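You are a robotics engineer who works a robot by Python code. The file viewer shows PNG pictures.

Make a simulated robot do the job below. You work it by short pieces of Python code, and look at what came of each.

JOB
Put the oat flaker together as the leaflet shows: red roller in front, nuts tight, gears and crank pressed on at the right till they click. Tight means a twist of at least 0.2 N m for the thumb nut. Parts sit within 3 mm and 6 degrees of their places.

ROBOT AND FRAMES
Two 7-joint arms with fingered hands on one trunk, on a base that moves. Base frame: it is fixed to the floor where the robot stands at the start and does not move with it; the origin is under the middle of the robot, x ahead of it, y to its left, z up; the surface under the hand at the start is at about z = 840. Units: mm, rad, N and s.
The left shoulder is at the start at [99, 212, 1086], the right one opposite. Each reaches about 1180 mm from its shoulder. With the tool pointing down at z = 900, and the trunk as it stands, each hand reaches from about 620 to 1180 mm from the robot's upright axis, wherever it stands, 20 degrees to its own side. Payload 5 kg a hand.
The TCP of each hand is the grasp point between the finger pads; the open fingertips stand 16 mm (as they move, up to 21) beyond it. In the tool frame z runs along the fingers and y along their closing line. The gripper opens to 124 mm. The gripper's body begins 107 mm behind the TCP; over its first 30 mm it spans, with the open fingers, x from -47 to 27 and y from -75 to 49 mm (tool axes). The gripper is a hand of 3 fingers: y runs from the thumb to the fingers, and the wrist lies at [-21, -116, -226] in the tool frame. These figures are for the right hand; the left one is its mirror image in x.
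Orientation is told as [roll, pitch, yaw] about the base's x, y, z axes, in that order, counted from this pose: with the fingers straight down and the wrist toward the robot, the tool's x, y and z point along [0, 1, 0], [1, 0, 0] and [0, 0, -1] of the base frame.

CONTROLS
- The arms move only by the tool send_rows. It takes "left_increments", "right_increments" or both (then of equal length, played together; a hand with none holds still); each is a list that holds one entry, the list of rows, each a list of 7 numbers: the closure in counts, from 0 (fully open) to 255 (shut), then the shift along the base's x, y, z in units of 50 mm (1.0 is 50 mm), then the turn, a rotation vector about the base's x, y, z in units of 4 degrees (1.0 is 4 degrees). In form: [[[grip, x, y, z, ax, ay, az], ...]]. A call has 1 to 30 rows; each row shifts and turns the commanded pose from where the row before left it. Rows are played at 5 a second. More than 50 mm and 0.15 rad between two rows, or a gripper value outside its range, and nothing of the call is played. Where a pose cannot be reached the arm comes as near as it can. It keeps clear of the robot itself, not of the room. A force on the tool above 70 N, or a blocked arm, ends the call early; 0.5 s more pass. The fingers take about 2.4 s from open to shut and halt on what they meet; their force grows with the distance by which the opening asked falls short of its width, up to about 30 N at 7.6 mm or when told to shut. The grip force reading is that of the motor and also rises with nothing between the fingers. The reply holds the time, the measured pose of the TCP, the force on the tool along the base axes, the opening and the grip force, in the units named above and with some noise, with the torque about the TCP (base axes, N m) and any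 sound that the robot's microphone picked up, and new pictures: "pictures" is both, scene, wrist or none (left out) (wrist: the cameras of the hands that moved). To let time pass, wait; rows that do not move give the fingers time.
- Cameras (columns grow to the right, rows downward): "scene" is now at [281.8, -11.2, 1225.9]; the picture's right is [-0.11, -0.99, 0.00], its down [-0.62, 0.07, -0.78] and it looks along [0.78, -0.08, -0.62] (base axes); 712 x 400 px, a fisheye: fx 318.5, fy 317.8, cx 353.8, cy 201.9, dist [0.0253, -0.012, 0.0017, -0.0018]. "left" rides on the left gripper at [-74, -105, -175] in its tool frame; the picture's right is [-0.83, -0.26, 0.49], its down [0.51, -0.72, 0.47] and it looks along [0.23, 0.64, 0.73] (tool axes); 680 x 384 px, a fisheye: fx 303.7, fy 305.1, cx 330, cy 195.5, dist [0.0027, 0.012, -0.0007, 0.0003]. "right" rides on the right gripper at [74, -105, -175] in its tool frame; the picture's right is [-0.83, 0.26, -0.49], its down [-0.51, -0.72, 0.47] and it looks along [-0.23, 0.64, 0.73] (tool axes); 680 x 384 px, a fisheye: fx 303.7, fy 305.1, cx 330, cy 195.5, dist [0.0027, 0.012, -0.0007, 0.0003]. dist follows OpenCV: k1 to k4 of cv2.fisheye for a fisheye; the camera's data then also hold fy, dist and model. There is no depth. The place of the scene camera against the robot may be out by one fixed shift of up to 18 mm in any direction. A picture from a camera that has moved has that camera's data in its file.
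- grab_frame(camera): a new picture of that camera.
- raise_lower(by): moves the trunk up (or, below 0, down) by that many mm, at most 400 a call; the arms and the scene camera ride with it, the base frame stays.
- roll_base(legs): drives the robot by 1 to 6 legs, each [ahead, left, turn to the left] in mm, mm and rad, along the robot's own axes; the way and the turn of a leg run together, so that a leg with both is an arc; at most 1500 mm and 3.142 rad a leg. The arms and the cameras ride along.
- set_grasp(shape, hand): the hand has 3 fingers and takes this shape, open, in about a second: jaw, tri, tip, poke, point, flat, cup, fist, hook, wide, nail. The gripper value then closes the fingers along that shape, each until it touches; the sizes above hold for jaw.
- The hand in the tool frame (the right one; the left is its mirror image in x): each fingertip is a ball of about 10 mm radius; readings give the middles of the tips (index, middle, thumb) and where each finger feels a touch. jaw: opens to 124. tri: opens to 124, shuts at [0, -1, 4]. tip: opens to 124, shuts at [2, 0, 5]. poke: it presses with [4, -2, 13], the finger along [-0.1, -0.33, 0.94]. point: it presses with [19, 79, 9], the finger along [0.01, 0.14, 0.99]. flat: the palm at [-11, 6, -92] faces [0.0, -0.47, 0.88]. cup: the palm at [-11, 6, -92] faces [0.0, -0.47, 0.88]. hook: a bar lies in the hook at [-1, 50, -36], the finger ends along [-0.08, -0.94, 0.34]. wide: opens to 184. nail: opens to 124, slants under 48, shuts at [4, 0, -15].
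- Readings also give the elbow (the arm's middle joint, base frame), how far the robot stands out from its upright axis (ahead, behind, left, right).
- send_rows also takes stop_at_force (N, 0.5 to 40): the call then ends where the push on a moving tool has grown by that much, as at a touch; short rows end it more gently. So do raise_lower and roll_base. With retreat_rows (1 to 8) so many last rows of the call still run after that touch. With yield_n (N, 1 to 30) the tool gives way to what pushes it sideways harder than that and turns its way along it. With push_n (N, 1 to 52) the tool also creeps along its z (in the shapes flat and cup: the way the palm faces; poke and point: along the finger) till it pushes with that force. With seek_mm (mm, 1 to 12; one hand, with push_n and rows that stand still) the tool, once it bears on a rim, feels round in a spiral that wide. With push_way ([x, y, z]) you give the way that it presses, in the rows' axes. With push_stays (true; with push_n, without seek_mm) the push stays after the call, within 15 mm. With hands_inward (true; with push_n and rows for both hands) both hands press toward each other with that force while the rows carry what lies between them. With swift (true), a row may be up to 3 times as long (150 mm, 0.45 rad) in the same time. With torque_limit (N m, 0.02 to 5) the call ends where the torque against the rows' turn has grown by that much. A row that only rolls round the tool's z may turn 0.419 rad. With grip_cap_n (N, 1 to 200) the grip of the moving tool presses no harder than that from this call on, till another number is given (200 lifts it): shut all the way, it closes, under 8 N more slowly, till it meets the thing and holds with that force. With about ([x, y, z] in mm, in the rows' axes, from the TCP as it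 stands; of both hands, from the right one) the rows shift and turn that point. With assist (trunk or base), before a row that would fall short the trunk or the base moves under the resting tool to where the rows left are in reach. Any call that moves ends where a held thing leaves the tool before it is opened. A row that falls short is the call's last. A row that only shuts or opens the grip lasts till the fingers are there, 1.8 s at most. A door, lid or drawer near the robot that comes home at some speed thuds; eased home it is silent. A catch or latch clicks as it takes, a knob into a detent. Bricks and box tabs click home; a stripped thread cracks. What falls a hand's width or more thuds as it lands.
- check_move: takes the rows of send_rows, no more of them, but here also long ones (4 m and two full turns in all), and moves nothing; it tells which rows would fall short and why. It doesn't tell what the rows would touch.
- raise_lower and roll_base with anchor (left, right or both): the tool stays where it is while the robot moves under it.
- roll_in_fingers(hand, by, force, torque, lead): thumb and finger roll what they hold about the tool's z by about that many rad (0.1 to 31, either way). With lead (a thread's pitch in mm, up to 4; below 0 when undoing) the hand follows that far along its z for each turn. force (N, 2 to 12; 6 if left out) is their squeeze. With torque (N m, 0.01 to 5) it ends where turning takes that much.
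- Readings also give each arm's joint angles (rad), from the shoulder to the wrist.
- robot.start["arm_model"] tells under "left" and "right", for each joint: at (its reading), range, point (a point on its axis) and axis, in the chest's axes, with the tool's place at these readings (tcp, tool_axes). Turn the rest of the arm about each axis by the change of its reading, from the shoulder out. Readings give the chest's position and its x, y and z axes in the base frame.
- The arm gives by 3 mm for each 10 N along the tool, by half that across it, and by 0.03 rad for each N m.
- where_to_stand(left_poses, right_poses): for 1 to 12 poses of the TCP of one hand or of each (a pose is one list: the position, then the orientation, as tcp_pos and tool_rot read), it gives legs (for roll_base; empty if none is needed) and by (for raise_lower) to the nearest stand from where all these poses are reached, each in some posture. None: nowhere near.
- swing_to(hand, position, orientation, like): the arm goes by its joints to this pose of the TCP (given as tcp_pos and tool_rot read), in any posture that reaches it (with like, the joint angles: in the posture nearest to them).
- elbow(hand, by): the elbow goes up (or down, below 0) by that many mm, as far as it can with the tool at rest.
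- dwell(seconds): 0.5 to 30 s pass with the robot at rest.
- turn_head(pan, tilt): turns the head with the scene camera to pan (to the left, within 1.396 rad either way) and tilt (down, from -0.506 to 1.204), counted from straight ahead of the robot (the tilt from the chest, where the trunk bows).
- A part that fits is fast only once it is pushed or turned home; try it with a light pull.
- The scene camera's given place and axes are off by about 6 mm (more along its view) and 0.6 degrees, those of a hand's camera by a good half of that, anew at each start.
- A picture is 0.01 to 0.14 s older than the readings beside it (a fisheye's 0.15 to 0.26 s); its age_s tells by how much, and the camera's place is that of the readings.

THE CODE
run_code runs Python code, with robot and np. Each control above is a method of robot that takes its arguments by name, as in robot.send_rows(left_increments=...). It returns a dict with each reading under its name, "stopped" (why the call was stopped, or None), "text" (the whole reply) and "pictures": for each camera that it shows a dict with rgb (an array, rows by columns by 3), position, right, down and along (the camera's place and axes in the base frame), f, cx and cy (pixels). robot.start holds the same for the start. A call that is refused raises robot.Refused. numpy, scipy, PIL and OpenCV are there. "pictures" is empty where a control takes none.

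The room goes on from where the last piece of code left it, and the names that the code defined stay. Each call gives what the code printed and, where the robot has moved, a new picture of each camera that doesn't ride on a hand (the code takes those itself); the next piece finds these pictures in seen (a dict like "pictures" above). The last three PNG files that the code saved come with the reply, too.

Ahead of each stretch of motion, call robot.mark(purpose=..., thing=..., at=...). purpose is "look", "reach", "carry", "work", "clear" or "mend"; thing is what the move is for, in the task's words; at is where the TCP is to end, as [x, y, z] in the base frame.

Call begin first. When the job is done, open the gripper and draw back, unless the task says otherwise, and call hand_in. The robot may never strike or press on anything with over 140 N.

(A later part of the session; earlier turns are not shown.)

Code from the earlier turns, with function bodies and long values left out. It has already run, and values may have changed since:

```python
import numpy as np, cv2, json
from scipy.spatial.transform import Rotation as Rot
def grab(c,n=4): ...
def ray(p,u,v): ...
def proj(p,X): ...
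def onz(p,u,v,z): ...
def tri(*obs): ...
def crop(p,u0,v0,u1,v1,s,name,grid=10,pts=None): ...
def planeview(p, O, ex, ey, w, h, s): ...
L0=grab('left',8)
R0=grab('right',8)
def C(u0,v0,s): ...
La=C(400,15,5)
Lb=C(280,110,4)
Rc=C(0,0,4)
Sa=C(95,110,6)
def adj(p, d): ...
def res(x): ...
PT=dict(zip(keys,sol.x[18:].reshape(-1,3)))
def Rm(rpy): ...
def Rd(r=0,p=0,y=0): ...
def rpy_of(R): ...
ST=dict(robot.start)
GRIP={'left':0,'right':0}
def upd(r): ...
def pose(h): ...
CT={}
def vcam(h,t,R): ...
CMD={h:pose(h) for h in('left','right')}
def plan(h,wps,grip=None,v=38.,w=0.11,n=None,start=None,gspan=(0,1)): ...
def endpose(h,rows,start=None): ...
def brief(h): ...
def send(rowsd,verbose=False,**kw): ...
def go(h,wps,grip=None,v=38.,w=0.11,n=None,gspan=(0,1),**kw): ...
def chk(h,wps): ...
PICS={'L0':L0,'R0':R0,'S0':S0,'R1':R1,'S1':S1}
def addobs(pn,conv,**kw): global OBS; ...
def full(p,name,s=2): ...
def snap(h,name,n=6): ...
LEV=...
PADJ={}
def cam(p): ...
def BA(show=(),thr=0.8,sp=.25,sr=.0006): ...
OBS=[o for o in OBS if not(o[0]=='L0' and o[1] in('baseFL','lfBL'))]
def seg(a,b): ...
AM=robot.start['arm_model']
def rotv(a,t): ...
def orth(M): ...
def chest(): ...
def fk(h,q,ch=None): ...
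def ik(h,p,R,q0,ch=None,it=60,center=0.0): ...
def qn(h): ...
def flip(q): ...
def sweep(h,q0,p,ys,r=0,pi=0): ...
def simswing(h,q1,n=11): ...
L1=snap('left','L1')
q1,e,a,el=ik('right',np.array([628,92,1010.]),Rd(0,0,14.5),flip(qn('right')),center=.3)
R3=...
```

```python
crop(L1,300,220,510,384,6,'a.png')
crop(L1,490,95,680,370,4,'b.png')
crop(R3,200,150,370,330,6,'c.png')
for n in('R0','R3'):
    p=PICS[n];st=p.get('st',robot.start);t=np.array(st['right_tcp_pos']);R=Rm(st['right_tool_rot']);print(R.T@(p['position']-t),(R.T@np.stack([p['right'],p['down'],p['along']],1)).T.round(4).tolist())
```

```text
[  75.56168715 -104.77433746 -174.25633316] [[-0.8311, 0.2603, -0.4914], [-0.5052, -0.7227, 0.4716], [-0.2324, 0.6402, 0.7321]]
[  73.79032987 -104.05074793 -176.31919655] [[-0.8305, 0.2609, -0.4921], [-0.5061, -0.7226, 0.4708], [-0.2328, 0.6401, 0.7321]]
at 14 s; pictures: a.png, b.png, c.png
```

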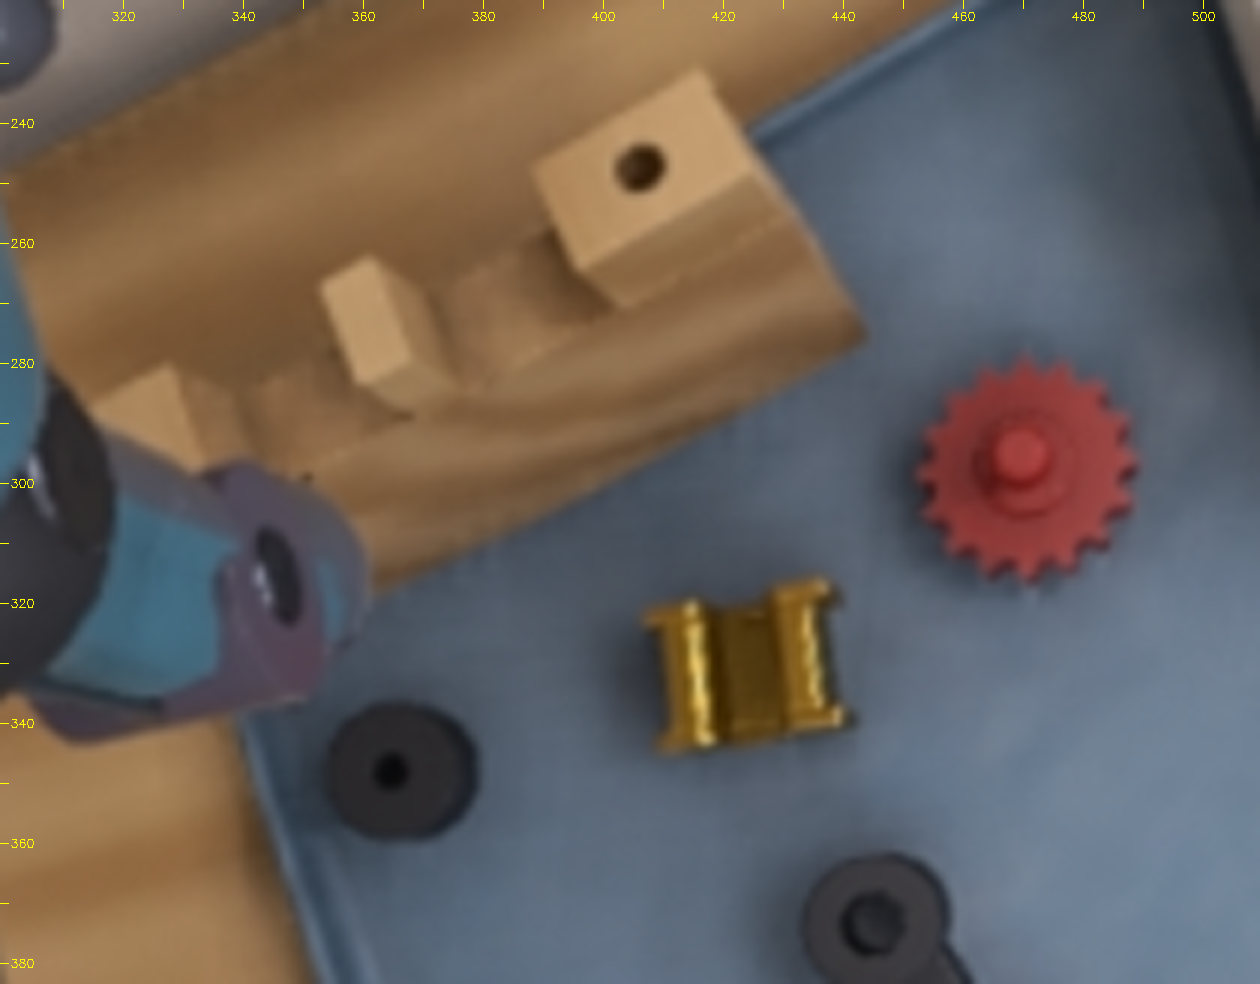

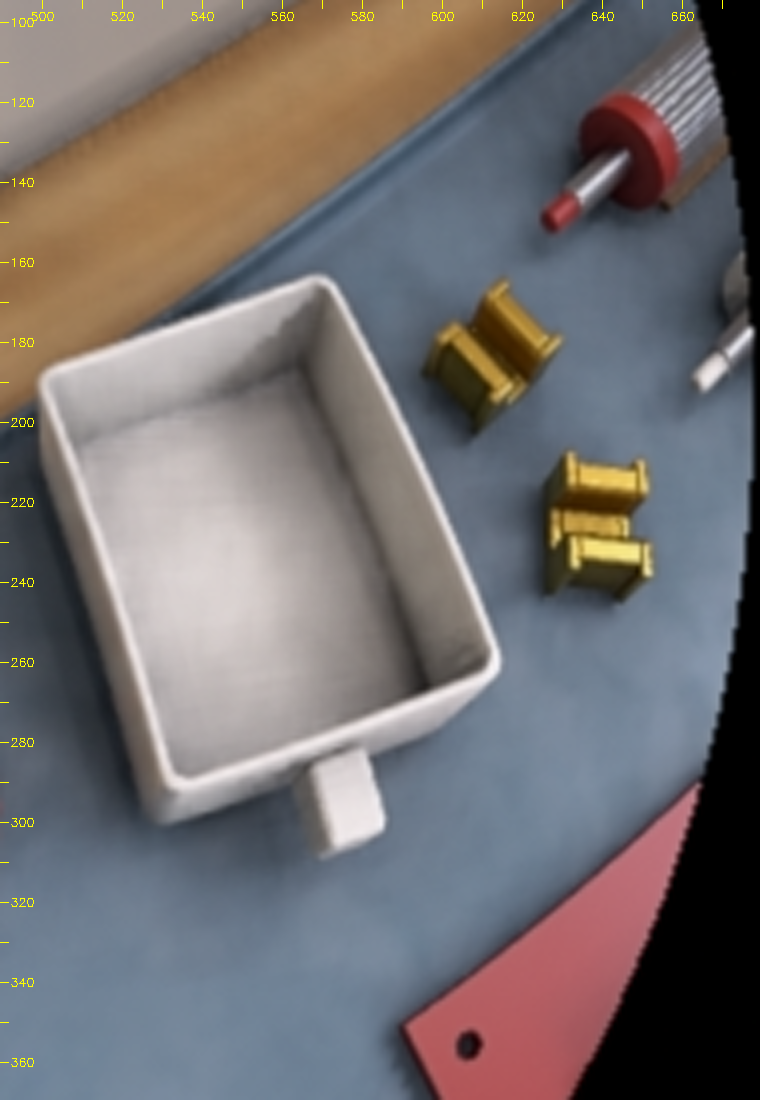

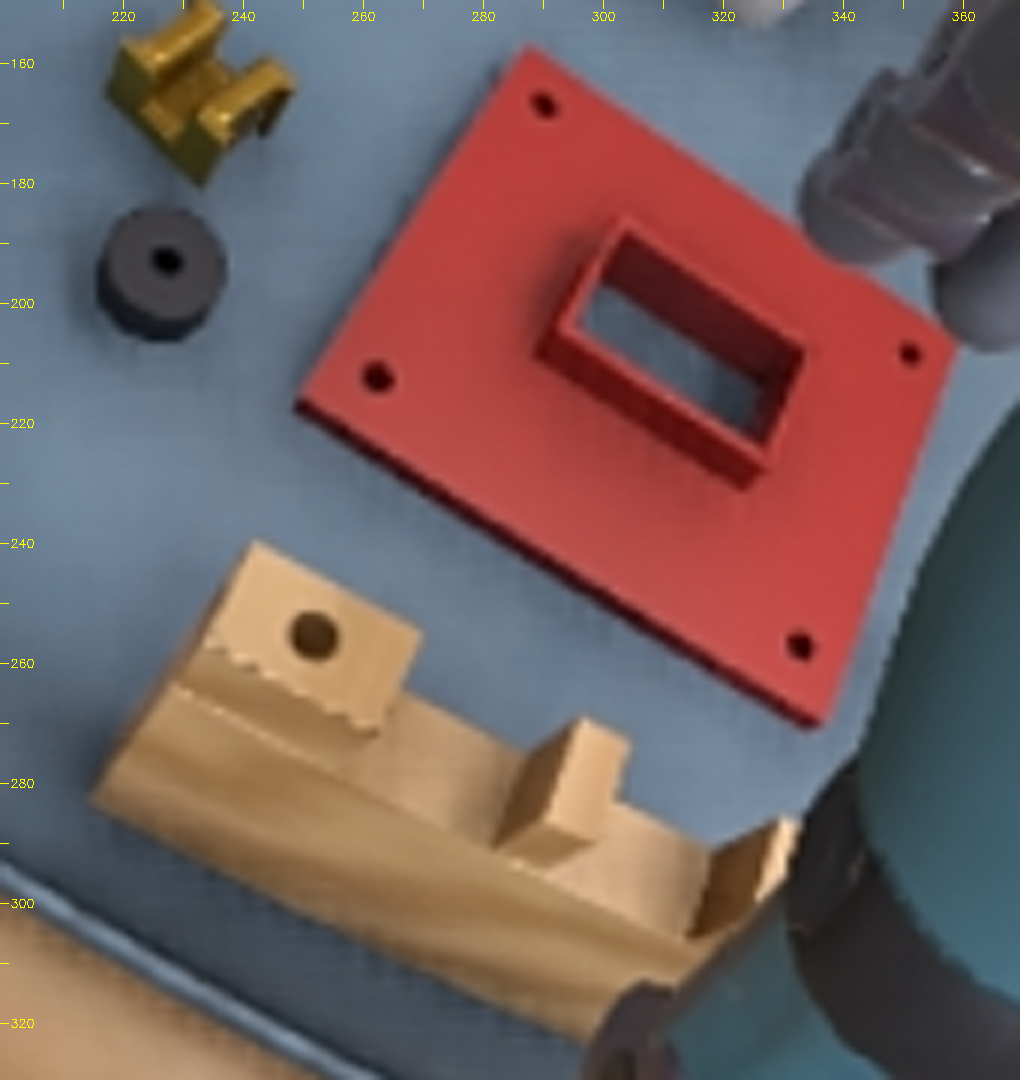

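```python
crop(R3,180,0,380,130,6,'a.png')
crop(R3,70,90,270,220,6,'b.png')
```

```text
at 14 s; pictures: a.png, b.png
```

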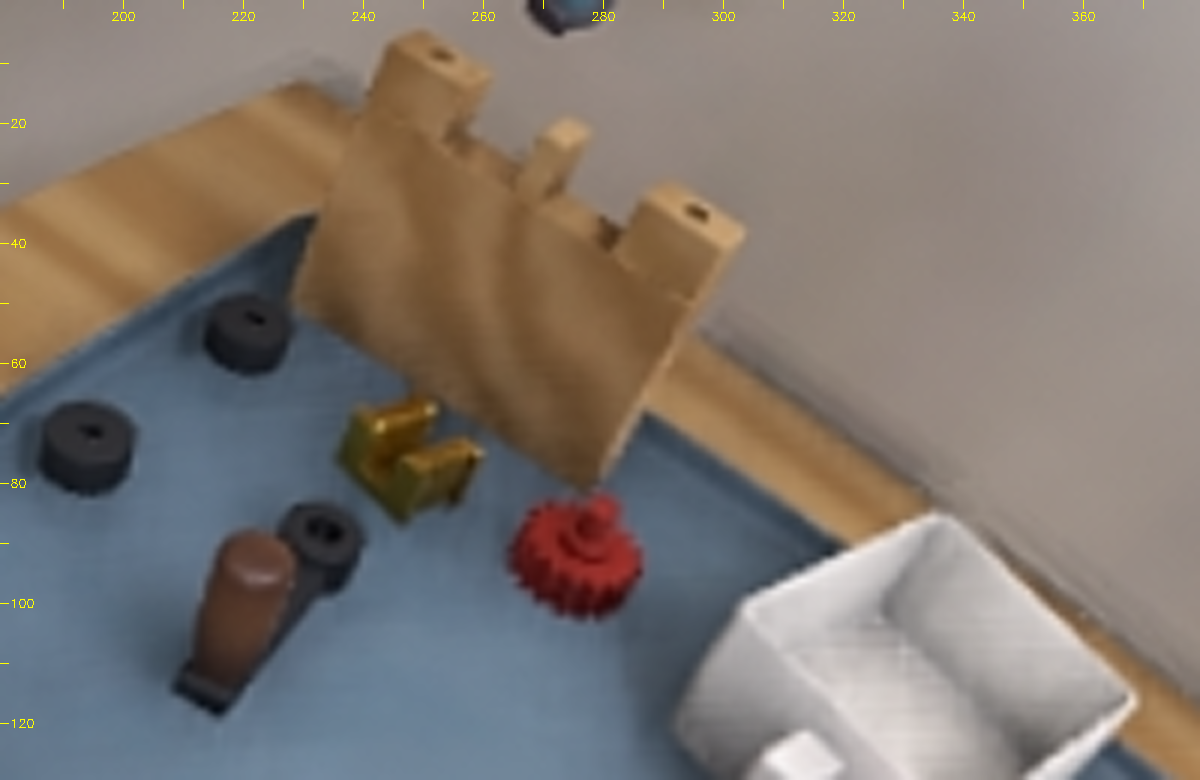

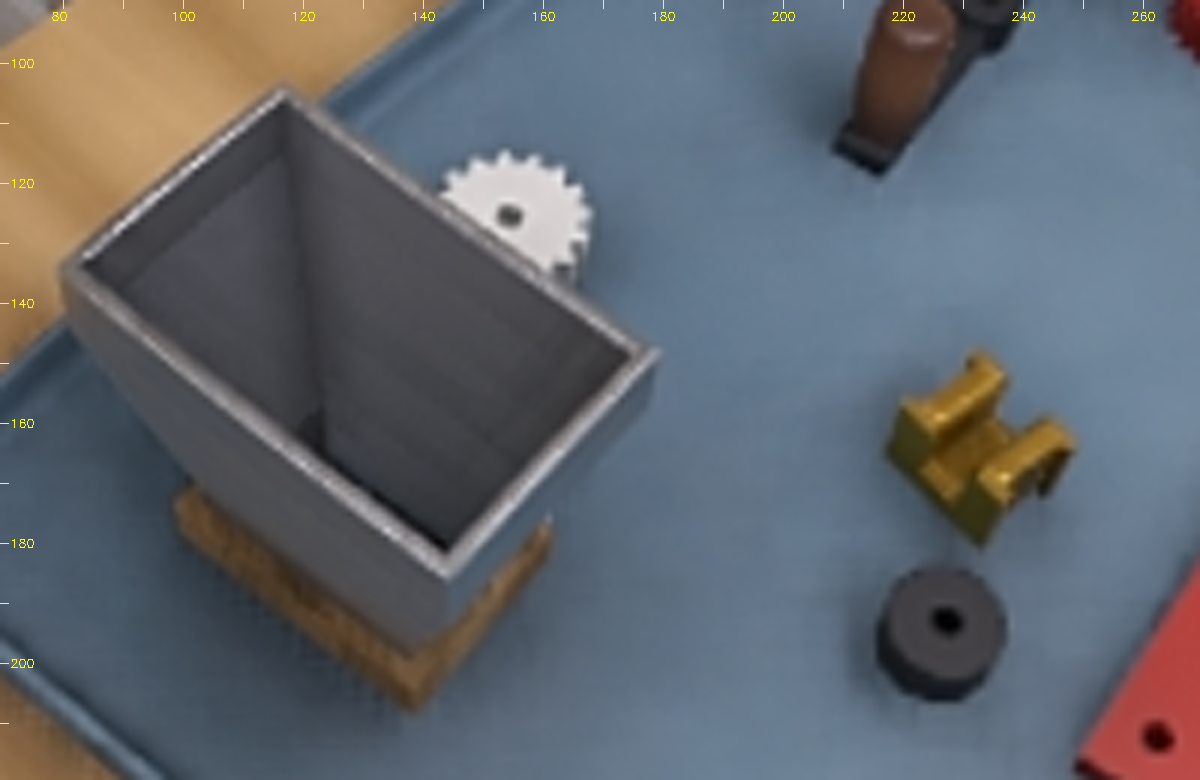

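```python
CT['right']=dict(pos=np.array([74,-105,-175.]),M=orth(np.array([[-0.8305,0.2615,-0.492],[-0.5065,-0.7222,0.471],[-0.232,0.6404,0.7321]]).T))
CT['left']=dict(pos=np.array([-74,-105,-175.]),M=orth(np.array([[-0.8305,-0.2625,0.492],[0.5075,-0.7215,0.471],[0.2315,0.641,0.7321]]).T))
def toolof(p):
    h=p['name'];R=orth(np.stack([p['right'],p['down'],p['along']],1))@CT[h]['M'].T;return p['position']-R@CT[h]['pos'],R
def live(h,set_=True):
    p=robot.grab_frame(camera=h)['pictures'][h];p=dict(p);p['name']=h;t=toolof(p)
    if set_:CMD[h]=t
    return t
def pr(t):print(t[0].round(1),np.degrees(rpy_of(t[1])).round(2))
for h in('left','right'):pr(live(h));brief(h)
c=C(300,220,6);addobs('L1',c,w2R=(640,167),nutLF=(391,772),crhub=(874,921),rgtop=(1021,452),w2c1=(699,67),w2c2=(758,169),w2c3=(583,270),w2c4=(532,170),w2b=(868,338))
c=C(490,95,4);addobs('L1',c,plFL=(468,1045),drFL=(38,372),drFR=(327,271),drNR=(503,669),drNL=(170,793),rrend=(553,220),wrend=(702,384))
c=C(200,150,6);addobs('R3',c,nutM=(167,260),plFL=(544,104),plFR=(910,353),plNL=(378,377),plNR=(800,645),w1L=(314,636),coFL=(624,213),coFR=(808,349),coNR=(767,466),coNL=(555,323),w1c1=(255,540),w1c2=(424,634),w1c3=(374,736),w1c4=(201,642),w1b=(90,797))
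c=C(180,0,6);addobs('R3',c,w2L=(440,55),w2R=(697,211),nutLF=(254,317),nutLN=(91,431),crhub=(325,527),crknob=(257,558),rgtop=(602,506),drFL=(938,511),drFR=(1140,700),drNL=(741,603),w2c1=(748,228),w2c2=(723,250),w2b=(592,494))
c=C(70,90,6);addobs('R3',c,wg=(510,215),hoFL=(283,87),hoFR=(660,351),hoNR=(447,580),hoNL=(60,266))
addobs('L0',Lb,wg=(312,692),hoFR=(499,612),hoNR=(620,771),coFR=(790,122),coNR=(860,172),coNL=(755,263),coFL=(682,208),w1c1=(922,470) if False else (993,394),w1c4=(973,514),w1b=(956,626))
addobs('L0',Lb,w1c1=(922,470),w1c2=(993,394),w1c3=(1042,437),w1c4=(973,514))
addobs('S0',Sa,hoFL=(106,675),hoFR=(388,611),hoNR=(356,753),hoNL=(53,813),rgtop=(602,281),drFL=(790,117),drFR=(988,102),drNR=(925,238),drNL=(707,246),w1b=(838,926))
addobs('R0',Rc,rgtop=(332,146),drFL=(525,95),drFR=(625,160),drNR=(465,245),drNL=(366,176),coFL=(331,421),coFR=(430,459),coNR=(384,516),coNL=(281,477),rrend=(745,286),wrend=(689,356))
addobs('R2',C(0,20,6),rrend=(427,171),wrend=(309,290),rrs=(801,286),wrs=(699,413))
addobs('R0',Rc,rrs=(1001,391),wrs=(965,470))
addobs('L0',La,rrend=(175,268),wrend=(291,330),rrs=(412,81),wrs=(535,127))
LEV[3]+=['w1c1','w1c2','w1c3','w1c4','w2c1','w2c2','w2c3','w2c4']
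LEV+=[['hoFL','hoFR','hoNL','hoNR'],['coFL','coFR','coNL','coNR'],['drFL','drFR','drNL','drNR'],['w1b','w2b'],['rrend','wrend','rrs','wrs']]
BA(show=('',),thr=0.7)
```

```text
[ 938.9  378.8 1009.5] [-0.08 -0.21 10.89]
left: t=13.9 pos=[940.3, 375.9, 1008.5] rpy=[-0.1, 0.0, 10.9] F=[-0.7, 0.0, -0.2] T=[0.03, 0.0, 0.01] open=60.4 gf=0.1
[ 628.2   92.1 1011.2] [ 0.21 -0.16 14.39]
right: t=13.9 pos=[627.3, 92.2, 1009.9] rpy=[0.2, -0.2, 14.4] F=[0.5, 0.5, -0.6] T=[0.0, -0.01, 0.03] open=123.7 gf=0.1
left [-0.9 -1.  -1.1] [-0.0013 -0.0034  0.0039] sd [1.6 1.  1.1]
right [ 3.3 -1.  -5.5] [0.0016 0.0012 0.002 ] sd [0.8 1.4 1.2]
scene [-2.6  1.5  1.1] [-0.0094 -0.001   0.0067] sd [1.3 1.3 1.1]
res R0 lid2 [0.4 0.7]
res L0 w2R [-0.3  0.8]
res R0 baseNR [-0.4  1. ]
res S0 lfBL [-0.3 -0.9]
res R1 topFR [ 0.2 -1. ]
res R2 lfBL [ 0.8 -0.3]
res S2 topNL [-1.   0.6]
res S2 rodNL [-0.6  1. ]
res S2 rodFL [-0.7  1.4]
res L1 crhub [-0.8  0.4]
res L1 plFL [0.5 2.6]
res L1 drFL [-0.1  1. ]
res L1 rrend [3.9 3.3]
res L1 wrend [3.3 3.2]
res R3 coNL [1.  1.9]
res R3 drFL [ 0.7 -0.8]
res R3 drFR [ 0.3 -0.9]
res R3 w2b [-0.9 -0.6]
res L0 coNR [-0.6 -1.3]
res S0 hoFR [ 0.6 -0.7]
res S0 drNL [0.  0.8]
res R0 drFR [ 1.  -0.4]
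res R0 drNR [1.1 0.2]
res R0 drNL [ 0.  -0.9]
res R0 coFL [-0.3 -1.2]
res R0 coFR [-2.   0.6]
res R0 coNR [-0.5  0.9]
cost 237.8 214
b1L [764.4  13.  861.9] [1.  1.3 1.4]
b1R [783.2 -77.1 861.9] [0.9 1.3 1.4]
b2L [893.4 -10.1 862. ] [1.  1.4 1.4]
b2R [ 907.2 -101.   861.9] [1.  1.4 1.4]
baseFL [ 794.4 -262.1  868.4] [1.  1.3 1.4]
baseFR [ 825.8 -476.6  868.4] [0.9 1.4 1.4]
baseNL [ 629.2 -286.   868.3] [0.9 1.3 1.4]
baseNR [ 660.6 -500.   868.4] [0.9 1.3 1.4]
coFL [785.7 146.9 871. ] [1.1 1.4 1.5]
coFR [793.2  92.7 871. ] [1.1 1.4 1.5]
coNL [747.9 138.6 871. ] [1.  1.3 1.5]
coNR [759.   84.4 871. ] [1.1 1.3 1.5]
crhub [846.4 340.  864. ] [1.1 1.3 1.6]
crknob [791.3 322.1 895.9] [1.2 1.4 1.6]
drFL [1002.4  231.9  899.7] [1.3 1.4 1.5]
drFR [996.5 145.6 899.8] [1.2 1.4 1.5]
drNL [892.5 240.3 899.8] [1.1 1.3 1.5]
drNR [886.4 154.6 899.7] [1.  1.4 1.5]
hoFL [639.5 360.4 928. ] [1.  1.4 1.5]
hoFR [658.9 267.4 928. ] [1.  1.3 1.5]
hoNL [584.3 350.3 928. ] [1.  1.4 1.5]
hoNR [601.3 255.8 928.1] [0.9 1.3 1.5]
lfBL [ 909.5 -219.8  847.3] [1.1 1.4 1.5]
lfBR [ 934.5 -641.   847.4] [1.6 1.9 2.1]
lfTL [1060.  -211.4 1109.8] [1.4 1.5 1.4]
lfTR [1088.8 -635.8 1106.7] [7.8 5.4 2.6]
lid1 [ 761.8 -118.1  861.7] [0.9 1.3 1.4]
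lid2 [ 718.4 -161.7  861.7] [0.9 1.3 1.4]
lid3 [648.1 -91.9 861.6] [0.9 1.3 1.4]
lid4 [691.2 -48.  861.6] [0.9 1.3 1.4]
lidk [ 705.7 -104.6  880.9] [0.9 1.3 1.5]
nutLF [891.5 420.1 865.9] [1.1 1.4 1.5]
nutLN [813.7 403.9 865.9] [1.1 1.4 1.5]
nutM [697.  209.9 865.9] [1.  1.3 1.5]
nutR [ 839.7 -132.8  865.9] [1.  1.4 1.4]
plFL [806.5 179.6 858.4] [1.  1.3 1.4]
plFR [827.4  69.5 858.4] [1.  1.3 1.4]
plNL [716.2 162.2 858.4] [1.  1.3 1.4]
plNR [737.   52.1 858.4] [0.9 1.3 1.4]
rgtop [914.6 296.4 879.8] [1.1 1.3 1.5]
rodFL [ 765.6 -319.6  868.4] [0.9 1.3 1.4]
rodFR [ 781.3 -430.5  868.4] [0.9 1.3 1.4]
rodNL [ 674.6 -333.1  868.4] [0.8 1.3 1.4]
rodNR [ 690.3 -443.9  868.4] [0.9 1.3 1.4]
rrend [989.2  51.  870.4] [1.2 1.5 1.5]
rrs [1019.4  -95.3  870.4] [1.2 1.5 1.5]
stFL [ 792.  -332.3  877.7] [1.3 1.4 3.3]
stFR [ 803.4 -410.5  877.7] [1.3 1.4 3.3]
topFL [ 765.7 -319.6 1004.3] [0.8 1.3 1.4]
topFR [ 781.3 -430.5 1004.2] [0.9 1.3 1.4]
topNL [ 674.6 -333.1 1004.3] [0.8 1.3 1.4]
topNR [ 690.3 -443.9 1004.2] [0.9 1.3 1.4]
w1L [618.1 135.8 950. ] [0.9 1.3 1.4]
w1R [641.2  46.8 950. ] [0.9 1.3 1.4]
w1b [605.9 147.  851.8] [0.9 1.3 1.6]
w1c1 [623.2 151.2 950. ] [0.9 1.3 1.4]
w1c2 [630.  123.8 950. ] [0.9 1.3 1.4]
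w1c3 [612.5 120.  950. ] [0.9 1.3 1.4]
w1c4 [605.7 146.9 950. ] [0.9 1.3 1.4]
w2L [938.8 424.  950.1] [1.4 1.4 1.4]
w2R [956.  333.5 950.1] [1.1 1.4 1.4]
w2b [950.6 318.5 851.8] [1.2 1.4 1.6]
w2c1 [967.6 321.6 950.1] [1.1 1.4 1.4]
w2c2 [949.6 317.3 950. ] [1.1 1.4 1.4]
w2c3 [943.7 345.  950. ] [1.1 1.4 1.4]
w2c4 [961.  349.2 950. ] [1.1 1.4 1.4]
wg [691.9 348.8 865.5] [1.4 1.6 2.4]
wrend [925.9  39.1 870.4] [1.1 1.4 1.5]
wrs [ 955.2 -108.1  870.4] [1.1 1.5 1.5]
at 14 s; pictures: none, as the robot has not moved
```

```python
for i in range(3):
    r=upd(robot.dwell(seconds=0.5))
    for h in('left','right'):
        t=live(h,False);print(h,ST[h+'_tcp_pos'],np.degrees(ST[h+'_tool_rot']).round(2),'| cam',t[0].round(1),np.degrees(rpy_of(t[1])).round(2),'| fk',fk(h,qn(h))[0].round(1))
L1b=snap('left','L1b');print(L1['position'],L1b['position'],L1['along'],L1b['along'])
a=cv2.cvtColor(L1['rgb'],cv2.COLOR_RGB2GRAY).astype(np.float32);b=cv2.cvtColor(L1b['rgb'],cv2.COLOR_RGB2GRAY).astype(np.float32)
print(cv2.phaseCorrelate(a[200:380,400:620],b[200:380,400:620]))
```

```text
left [940.6, 376.0, 1008.2] [-0.06  0.   10.94] | cam [ 939.2  378.9 1009.3] [-0.1  -0.21 10.89] | fk [ 940.1  375.4 1009.6]
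right [627.5, 92.3, 1009.8] [ 0.23 -0.17 14.44] | cam [ 628.4   92.1 1011.2] [ 0.19 -0.18 14.45] | fk [ 627.4   92.2 1010.6]
left [940.7, 376.0, 1008.1] [-0.06  0.   10.94] | cam [ 939.3  378.9 1009.1] [-0.1  -0.21 10.89] | fk [ 940.4  376.6 1008.6]
right [627.6, 92.3, 1009.8] [ 0.23 -0.17 14.44] | cam [ 628.6   92.2 1011.1] [ 0.19 -0.19 14.46] | fk [ 627.7   93.4 1009.6]
left [940.7, 376.0, 1008.1] [-0.06  0.   10.94] | cam [ 939.3  378.9 1009.1] [-0.1  -0.21 10.89] | fk [ 940.4  376.6 1008.6]
right [627.7, 92.4, 1009.7] [ 0.23 -0.17 14.44] | cam [ 628.5   92.2 1011.1] [ 0.19 -0.18 14.46] | fk [ 627.7   93.4 1009.6]
[ 851.7  285.7 1183.7] [ 849.5  286.6 1183.8] [ 0.5855  0.3469 -0.7326] [ 0.5883  0.3475 -0.7301]
((0.11299360553526583, 0.5874423541976341), 0.23643429659619744)
at 15 s; pictures: scene
```

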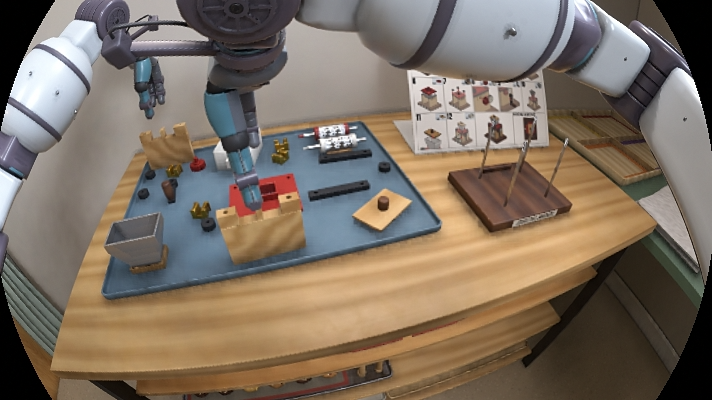

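```python
OBS=[o for o in OBS if not(o[1].startswith('co') and o[0] in('R0',)) and not(o[0]=='S2' and o[1] in('rodFL','rodNL','topNL'))]
BA(show=('top','w1L','w2R','w1b'),thr=0.7,sp=1.0,sr=.003)
print({p:(PADJ[p][:3].round(1).tolist(),PADJ[p][3:].round(4).tolist()) for p in PADJ})
crop(cam('L1'),490,95,680,370,4,'b.png',pts=[PT[k] for k in('rrend','wrend','plFL','drFL','drFR','drNR','drNL')])
```

```text
left [0.1 0.8 2.4] [-0.0021  0.0013  0.0047] sd [1.8 1.6 2.1]
right [ 1.4 -0.6 -2.6] [ 0.0014  0.0002 -0.0013] sd [1.4 1.7 2. ]
scene [-2.2  2.9  3.7] [-0.0099 -0.0019  0.0041] sd [1.8 1.9 2.1]
res R0 baseNR [-0.4  0.9]
res S0 lfBL [-0.1 -0.9]
res R2 baseFL [-0.5  0.7]
res R2 baseNR [ 0.1 -0.7]
res S2 rodNR [-0.8  0.7]
res R3 coNL [0.9 1.2]
res R3 rgtop [ 0.7 -0.3]
res R3 drFL [ 1.4 -0.7]
res R3 w2b [-0.8 -0.4]
res L0 coNR [ 0.  -1.1]
res L0 coFL [ 0.7 -0.9]
res S0 drFL [ 0.8 -0.1]
res R0 drNL [-0.7 -0.9]
cost 175.3 207
topFL [ 766.8 -319.3 1001.2] [1.6 1.7 2. ]
topFR [ 782.5 -430.1 1001.1] [1.7 1.7 2. ]
topNL [ 675.7 -332.8 1001.1] [1.6 1.7 2. ]
topNR [ 691.6 -443.6 1001.1] [1.7 1.7 2. ]
w1L [618.7 136.1 946.4] [1.6 1.6 2.1]
w1b [606.3 146.9 848.2] [1.7 1.6 2.2]
w2R [954.5 333.2 946.5] [1.9 1.9 2.1]
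{'L0': ([0.3, -0.6, 0.2], [-0.0006, -0.0032, -0.0047]), 'R0': ([0.9, 0.4, -0.2], [0.0005, 0.001, 0.0018]), 'R1': ([-0.3, -0.1, -0.1], [0.0009, -0.0043, -0.0034]), 'R2': ([0.3, -0.4, -0.7], [0.0011, 0.002, 0.0024]), 'S0': ([-0.2, 0.1, 0.3], [-0.001, 0.0001, 0.0]), 'S2': ([0.2, -0.1, -0.3], [-0.0008, -0.0005, 0.0007]), 'L1': ([-0.3, 0.7, -0.1], [-0.0006, 0.0039, 0.0073]), 'R3': ([-0.6, -0.1, 1.0], [-0.0017, 0.0014, -0.0015])}
at 15 s; pictures: b.png
```

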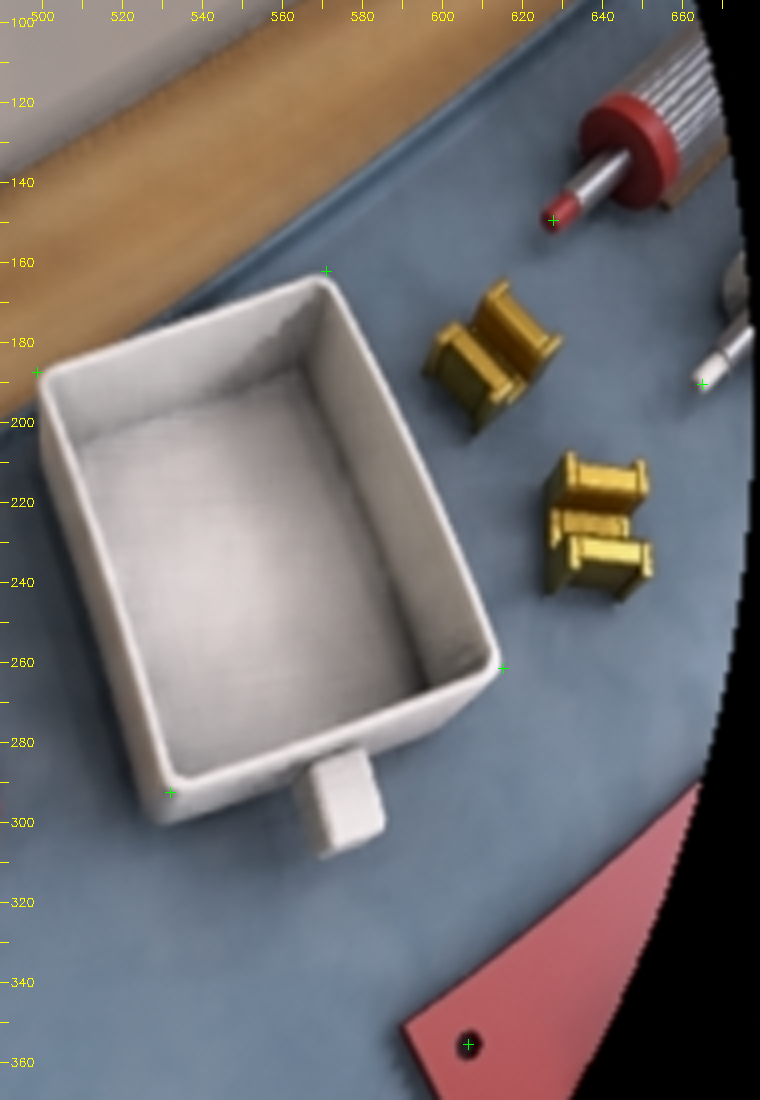

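```python
def transfer(a,b,names=None):
    A=cv2.cvtColor(PICS[a]['rgb'],cv2.COLOR_RGB2GRAY);B=cv2.cvtColor(PICS[b]['rgb'],cv2.COLOR_RGB2GRAY)
    ob=[o for o in OBS if o[0]==a and(names is None or o[1] in names)]
    p0=np.array([o[2:4] for o in ob],np.float32)[:,None]
    p1,st,er=cv2.calcOpticalFlowPyrLK(A,B,p0,None,winSize=(15,15),maxLevel=1)
    for o,p,s in zip(ob,p1[:,0],st[:,0]):
        if s:addobs(b,lambda x,y:(x,y),**{o[1]:(float(p[0]),float(p[1]))})
    return (p1-p0)[:,0]
print(transfer('L1','L1b').round(1).tolist())
print([(proj(cam(L1b),PT[o[1]])-proj(cam(L1),PT[o[1]])).round(1).tolist() for o in OBS if o[0]=='L1'])
BA(show=('top','w1L','w2R','w1b'),thr=1.0,sp=1.0,sr=.003)
print({p:(PADJ[p][:3].round(1).tolist(),PADJ[p][3:].round(4).tolist()) for p in PADJ})
# alternative: camera pose from the TCP reading
SAVE={k:dict(v) for k,v in PICS.items()}
L0['st']=dict(robot.start);R0['st']=dict(robot.start)
for n in('L0','R0','R2','R3','L1','L1b'):
    p=PICS[n];h=p['name'];v=vcam(h,p['st'][h+'_tcp_pos'],Rm(p['st'][h+'_tool_rot']))
    M=orth(np.stack([p['right'],p['down'],p['along']],1));M2=np.stack([v['right'],v['down'],v['along']],1)
    print(n,(M.T@(v['position']-p['position'])).round(1),Rot.from_matrix(M.T@M2).as_rotvec().round(4))
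```

```text
[[0.30000001192092896, 2.0], [-1.100000023841858, 2.299999952316284], [-0.8999999761581421, 3.299999952316284], [0.699999988079071, 3.0999999046325684], [0.20000000298023224, 2.4000000953674316], [-1.2000000476837158, 1.100000023841858], [0.10000000149011612, 1.2000000476837158], [1.5, 2.0], [34.900001525878906, -59.70000076293945], [0.5, 4.800000190734863], [1.5, 3.0999999046325684], [1.5, 3.4000000953674316], [1.2999999523162842, 4.0], [0.8999999761581421, 3.0], [2.299999952316284, 3.799999952316284], [2.0, 4.199999809265137]]
[[1.1, -1.6], [1.1, -1.0], [1.2, -1.3], [1.0, -1.4], [1.0, -1.6], [1.0, -1.7], [1.1, -1.7], [1.1, -1.6], [0.9, -1.1], [1.0, -1.7], [0.6, -1.2], [0.2, -1.2], [0.5, -1.9], [0.8, -1.8], [0.0, -1.1], [0.1, -1.4]]
left [0.5 0.8 2.6] [-0.0013  0.0013  0.0034] sd [1.8 1.6 2.1]
right [ 1.4 -0.5 -2.9] [ 0.0016  0.0001 -0.0015] sd [1.4 1.7 2. ]
scene [-2.2  2.9  3.5] [-0.0097 -0.0021  0.0039] sd [1.8 1.9 2.1]
res R3 coNL [0.9 1.1]
res R3 drFL [ 1.4 -0.7]
res L0 coNR [ 0.1 -1.1]
res L1b w2c2 [1.5 1.1]
res L1b w2b [-34.4  62.4]
cost 196.6 223
topFL [ 766.6 -319.1 1001.4] [1.6 1.7 2. ]
topFR [ 782.4 -430.  1001.3] [1.7 1.7 2. ]
topNL [ 675.6 -332.7 1001.4] [1.6 1.6 2. ]
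topNR [ 691.5 -443.5 1001.3] [1.7 1.7 2. ]
w1L [618.4 136.1 946.6] [1.6 1.6 2.1]
w1b [606.1 146.9 848.5] [1.7 1.6 2.2]
w2R [954.2 333.2 946.7] [1.8 1.8 2.1]
{'L0': ([0.0, -0.4, -0.2], [-0.0012, -0.0034, -0.0039]), 'R0': ([0.8, 0.5, -0.3], [0.0005, 0.0011, 0.0017]), 'R1': ([-0.3, -0.1, -0.1], [0.001, -0.0043, -0.0033]), 'R2': ([0.3, -0.4, -0.7], [0.0011, 0.002, 0.0024]), 'S0': ([-0.2, 0.1, 0.3], [-0.001, 0.0001, 0.0]), 'S2': ([0.2, -0.1, -0.3], [-0.0008, -0.0005, 0.0007]), 'L1': ([-0.7, 0.6, -0.6], [-0.0022, 0.0039, 0.0088]), 'R3': ([-0.6, -0.0, 1.0], [-0.0017, 0.0014, -0.0016]), 'L1b': ([0.7, -0.1, 0.9], [0.0026, 0.0002, -0.003])}
L0 [-0.6  1.2 -0.3] [-0.0012 -0.0009 -0.0025]
R0 [ 1.6  0.6 -0.3] [ 0.0003 -0.0002 -0.0015]
R2 [ 0.7  0.6 -0.7] [-0.0014  0.0021  0.0013]
R3 [-1.1  1.2  0.3] [ 0.0006 -0.0005 -0.0004]
L1 [ 1.7 -0.8 -0.3] [-0.0021 -0.0001  0.0013]
L1b [ 2.7 -2.5  0.7] [-0.0037  0.0009  0.0006]
at 15 s; pictures: none, as the robot has not moved
```

```python
OBS=[o for o in OBS if o[0] not in('L1',) and not(o[0]=='L1b' and o[1] in('w2b','w2c2'))]
import inspect
LOOSE={'R1':4,'R2':2}
src=None
BA(show=('top','w1L','w1R','w2R','w2L','w1b'),thr=1.2,sp=.7,sr=.002)
seg('w1L','w1R');seg('w2L','w2R')
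def still(h,n=3,g=None):return [[GRIP[h] if g is None else g,0,0,0,0,0,0]]*n
c1=(PT['w1L']+PT['w1R'])/2;c2=(PT['w2L']+PT['w2R'])/2
live('left');live('right')
g1=np.r_[c1[:2],c1[2]-36];g2=np.r_[c2[:2],c2[2]-36]
robot.mark(purpose='reach',thing='both side walls',at=g1.round().tolist())
rr=plan('right',[(g1,Rd(0,0,14.5))],grip=150,n=8);rl=plan('left',[(g2,Rd(0,0,10.8))],grip=150,n=8)
r=send({'right':rr+still('right',3,150),'left':rl+still('left',3,150)})
R4=snap('right','R4');L2=snap('left','L2');full(R4,'a.png');full(L2,'b.png')
pr(live('left'));pr(live('right'));print(ST['right_fingertips'],ST['left_fingertips'])
```

```text
left [1.1 0.4 1.5] [-0.0014 -0.0009  0.0008] sd [1.8 1.4 1.8]
right [ 1.7  0.1 -3.9] [ 0.002  -0.0001 -0.0013] sd [1.3 1.6 1.8]
scene [-1.7  3.   2.5] [-0.0102 -0.0025  0.0043] sd [1.6 1.7 1.8]
res R3 coNL [0.9 1.2]
res R3 drFL [ 1.4 -0.7]
cost 170.5 205
topFL [ 765.6 -319.2 1001.9] [1.4 1.6 1.9]
topFR [ 781.4 -430.  1001.8] [1.4 1.6 1.9]
topNL [ 674.5 -332.8 1001.8] [1.4 1.5 1.9]
topNR [ 690.5 -443.6 1001.8] [1.4 1.6 1.9]
w1L [617.2 135.7 947.5] [1.4 1.5 1.9]
w1R [640.5  46.7 947.5] [1.4 1.5 1.9]
w1b [604.8 146.6 849.5] [1.5 1.5 2.1]
w2L [934.6 423.1 947.5] [1.8 1.8 1.9]
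w2R [953.3 333.  947.5] [1.6 1.8 1.9]
w1L w1R 92.0 104.64 [628.9  91.2 947.5]
w2L w2R 92.0 101.7 [944.  378.  947.5]
DEV left [ 3.6 -3.8  0.6] 0.005
  >> ["left joints allow a turn about the tool's z of: [1.745, -2.094]", "right joints allow a turn about the tool's z of: [2.094, -4.189]"]
right: t=17.8 pos=[627.5, 90.5, 911.4] rpy=[-0.3, 0.2, 14.6] F=[0.1, -0.3, -0.1] T=[0.0, 0.0, -0.02] open=50.5 gf=0.0
left: t=17.8 pos=[947.6, 374.2, 912.1] rpy=[0.0, 0.3, 10.9] F=[-0.3, 0.0, -0.8] T=[-0.02, 0.0, 0.0] open=50.4 gf=0.0
[948.3 375.5 911.5] [ 0.08  0.38 10.93]
[626.9  91.1 910.6] [-0.27  0.09 14.48]
[[8.1, 33.4, 4.5], [-15.1, 34.5, 4.5], [0.6, -35.8, 3.8]] [[-7.4, 34.2, 5.2], [16.1, 35.6, 4.6], [0.6, -36.2, 4.7]]
at 18 s; pictures: scene, a.png, b.png
```

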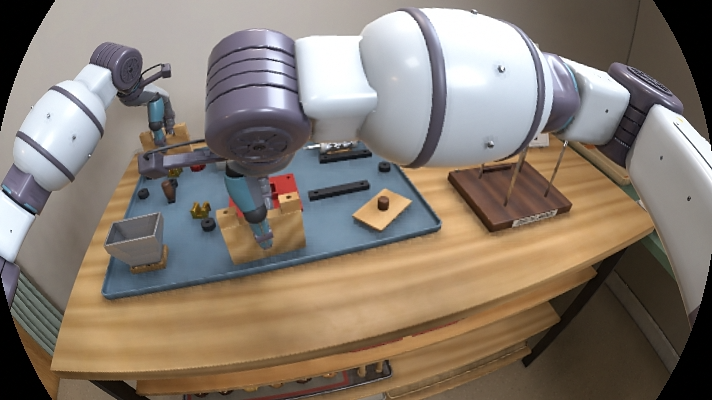

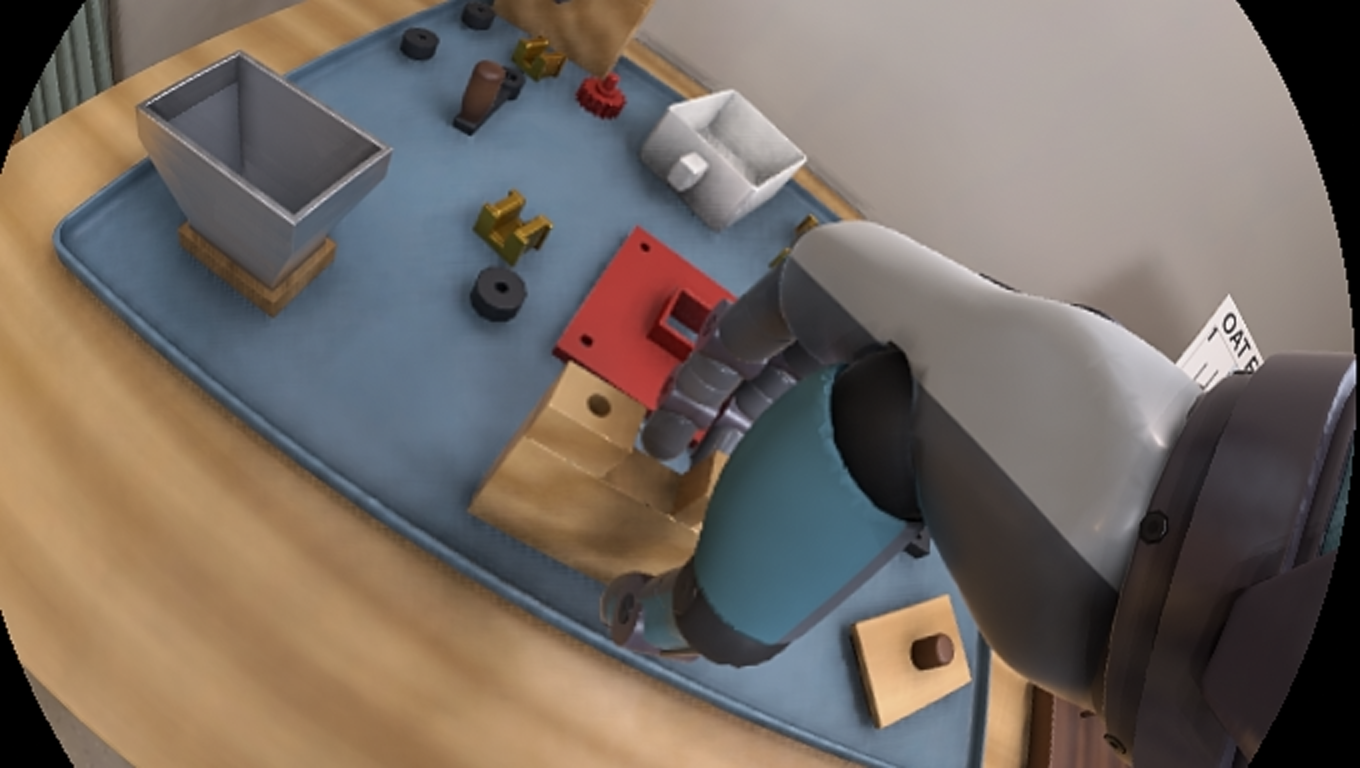

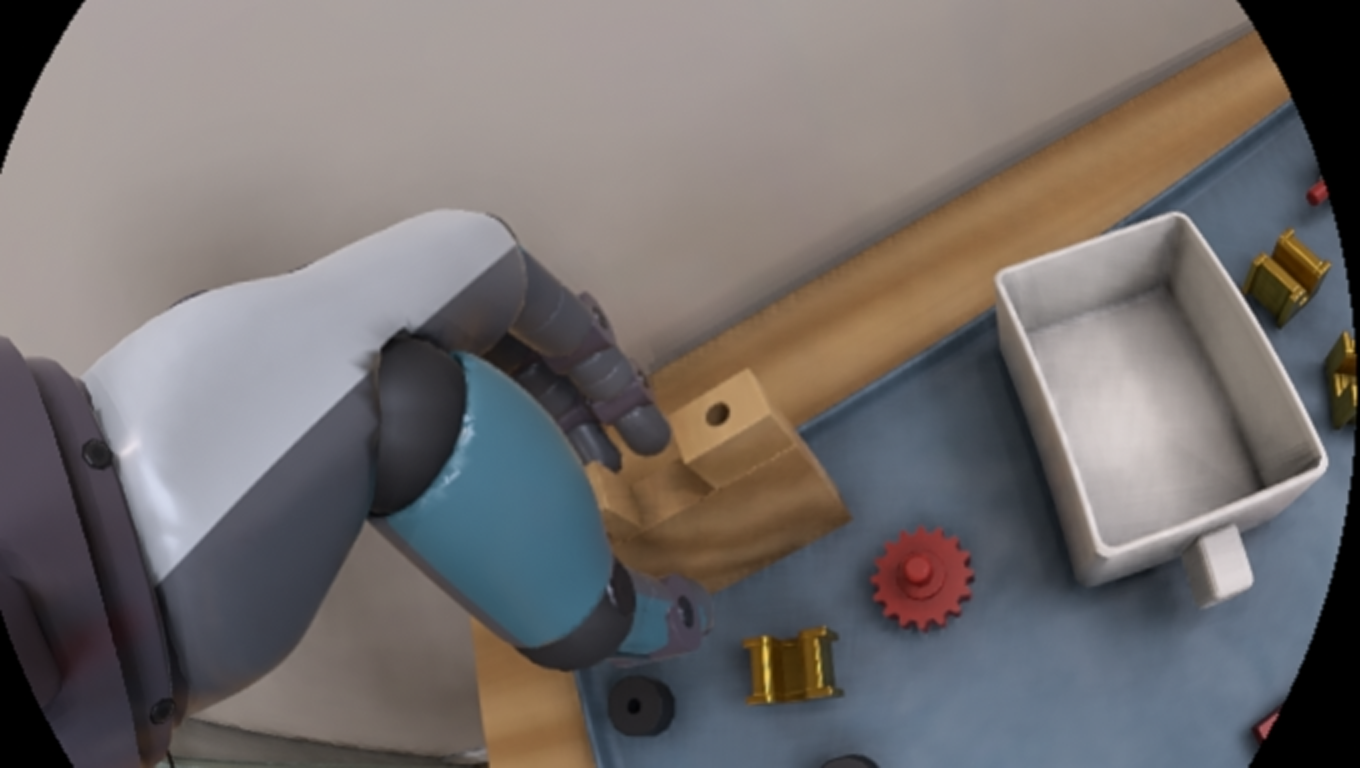

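```python
crop(R4,220,85,380,305,5,'a.png',pts=None)
crop(L2,280,170,500,384,5,'b.png')
crop(L2,485,80,680,320,5,'c.png')
```

```text
at 18 s; pictures: a.png, b.png, c.png
```

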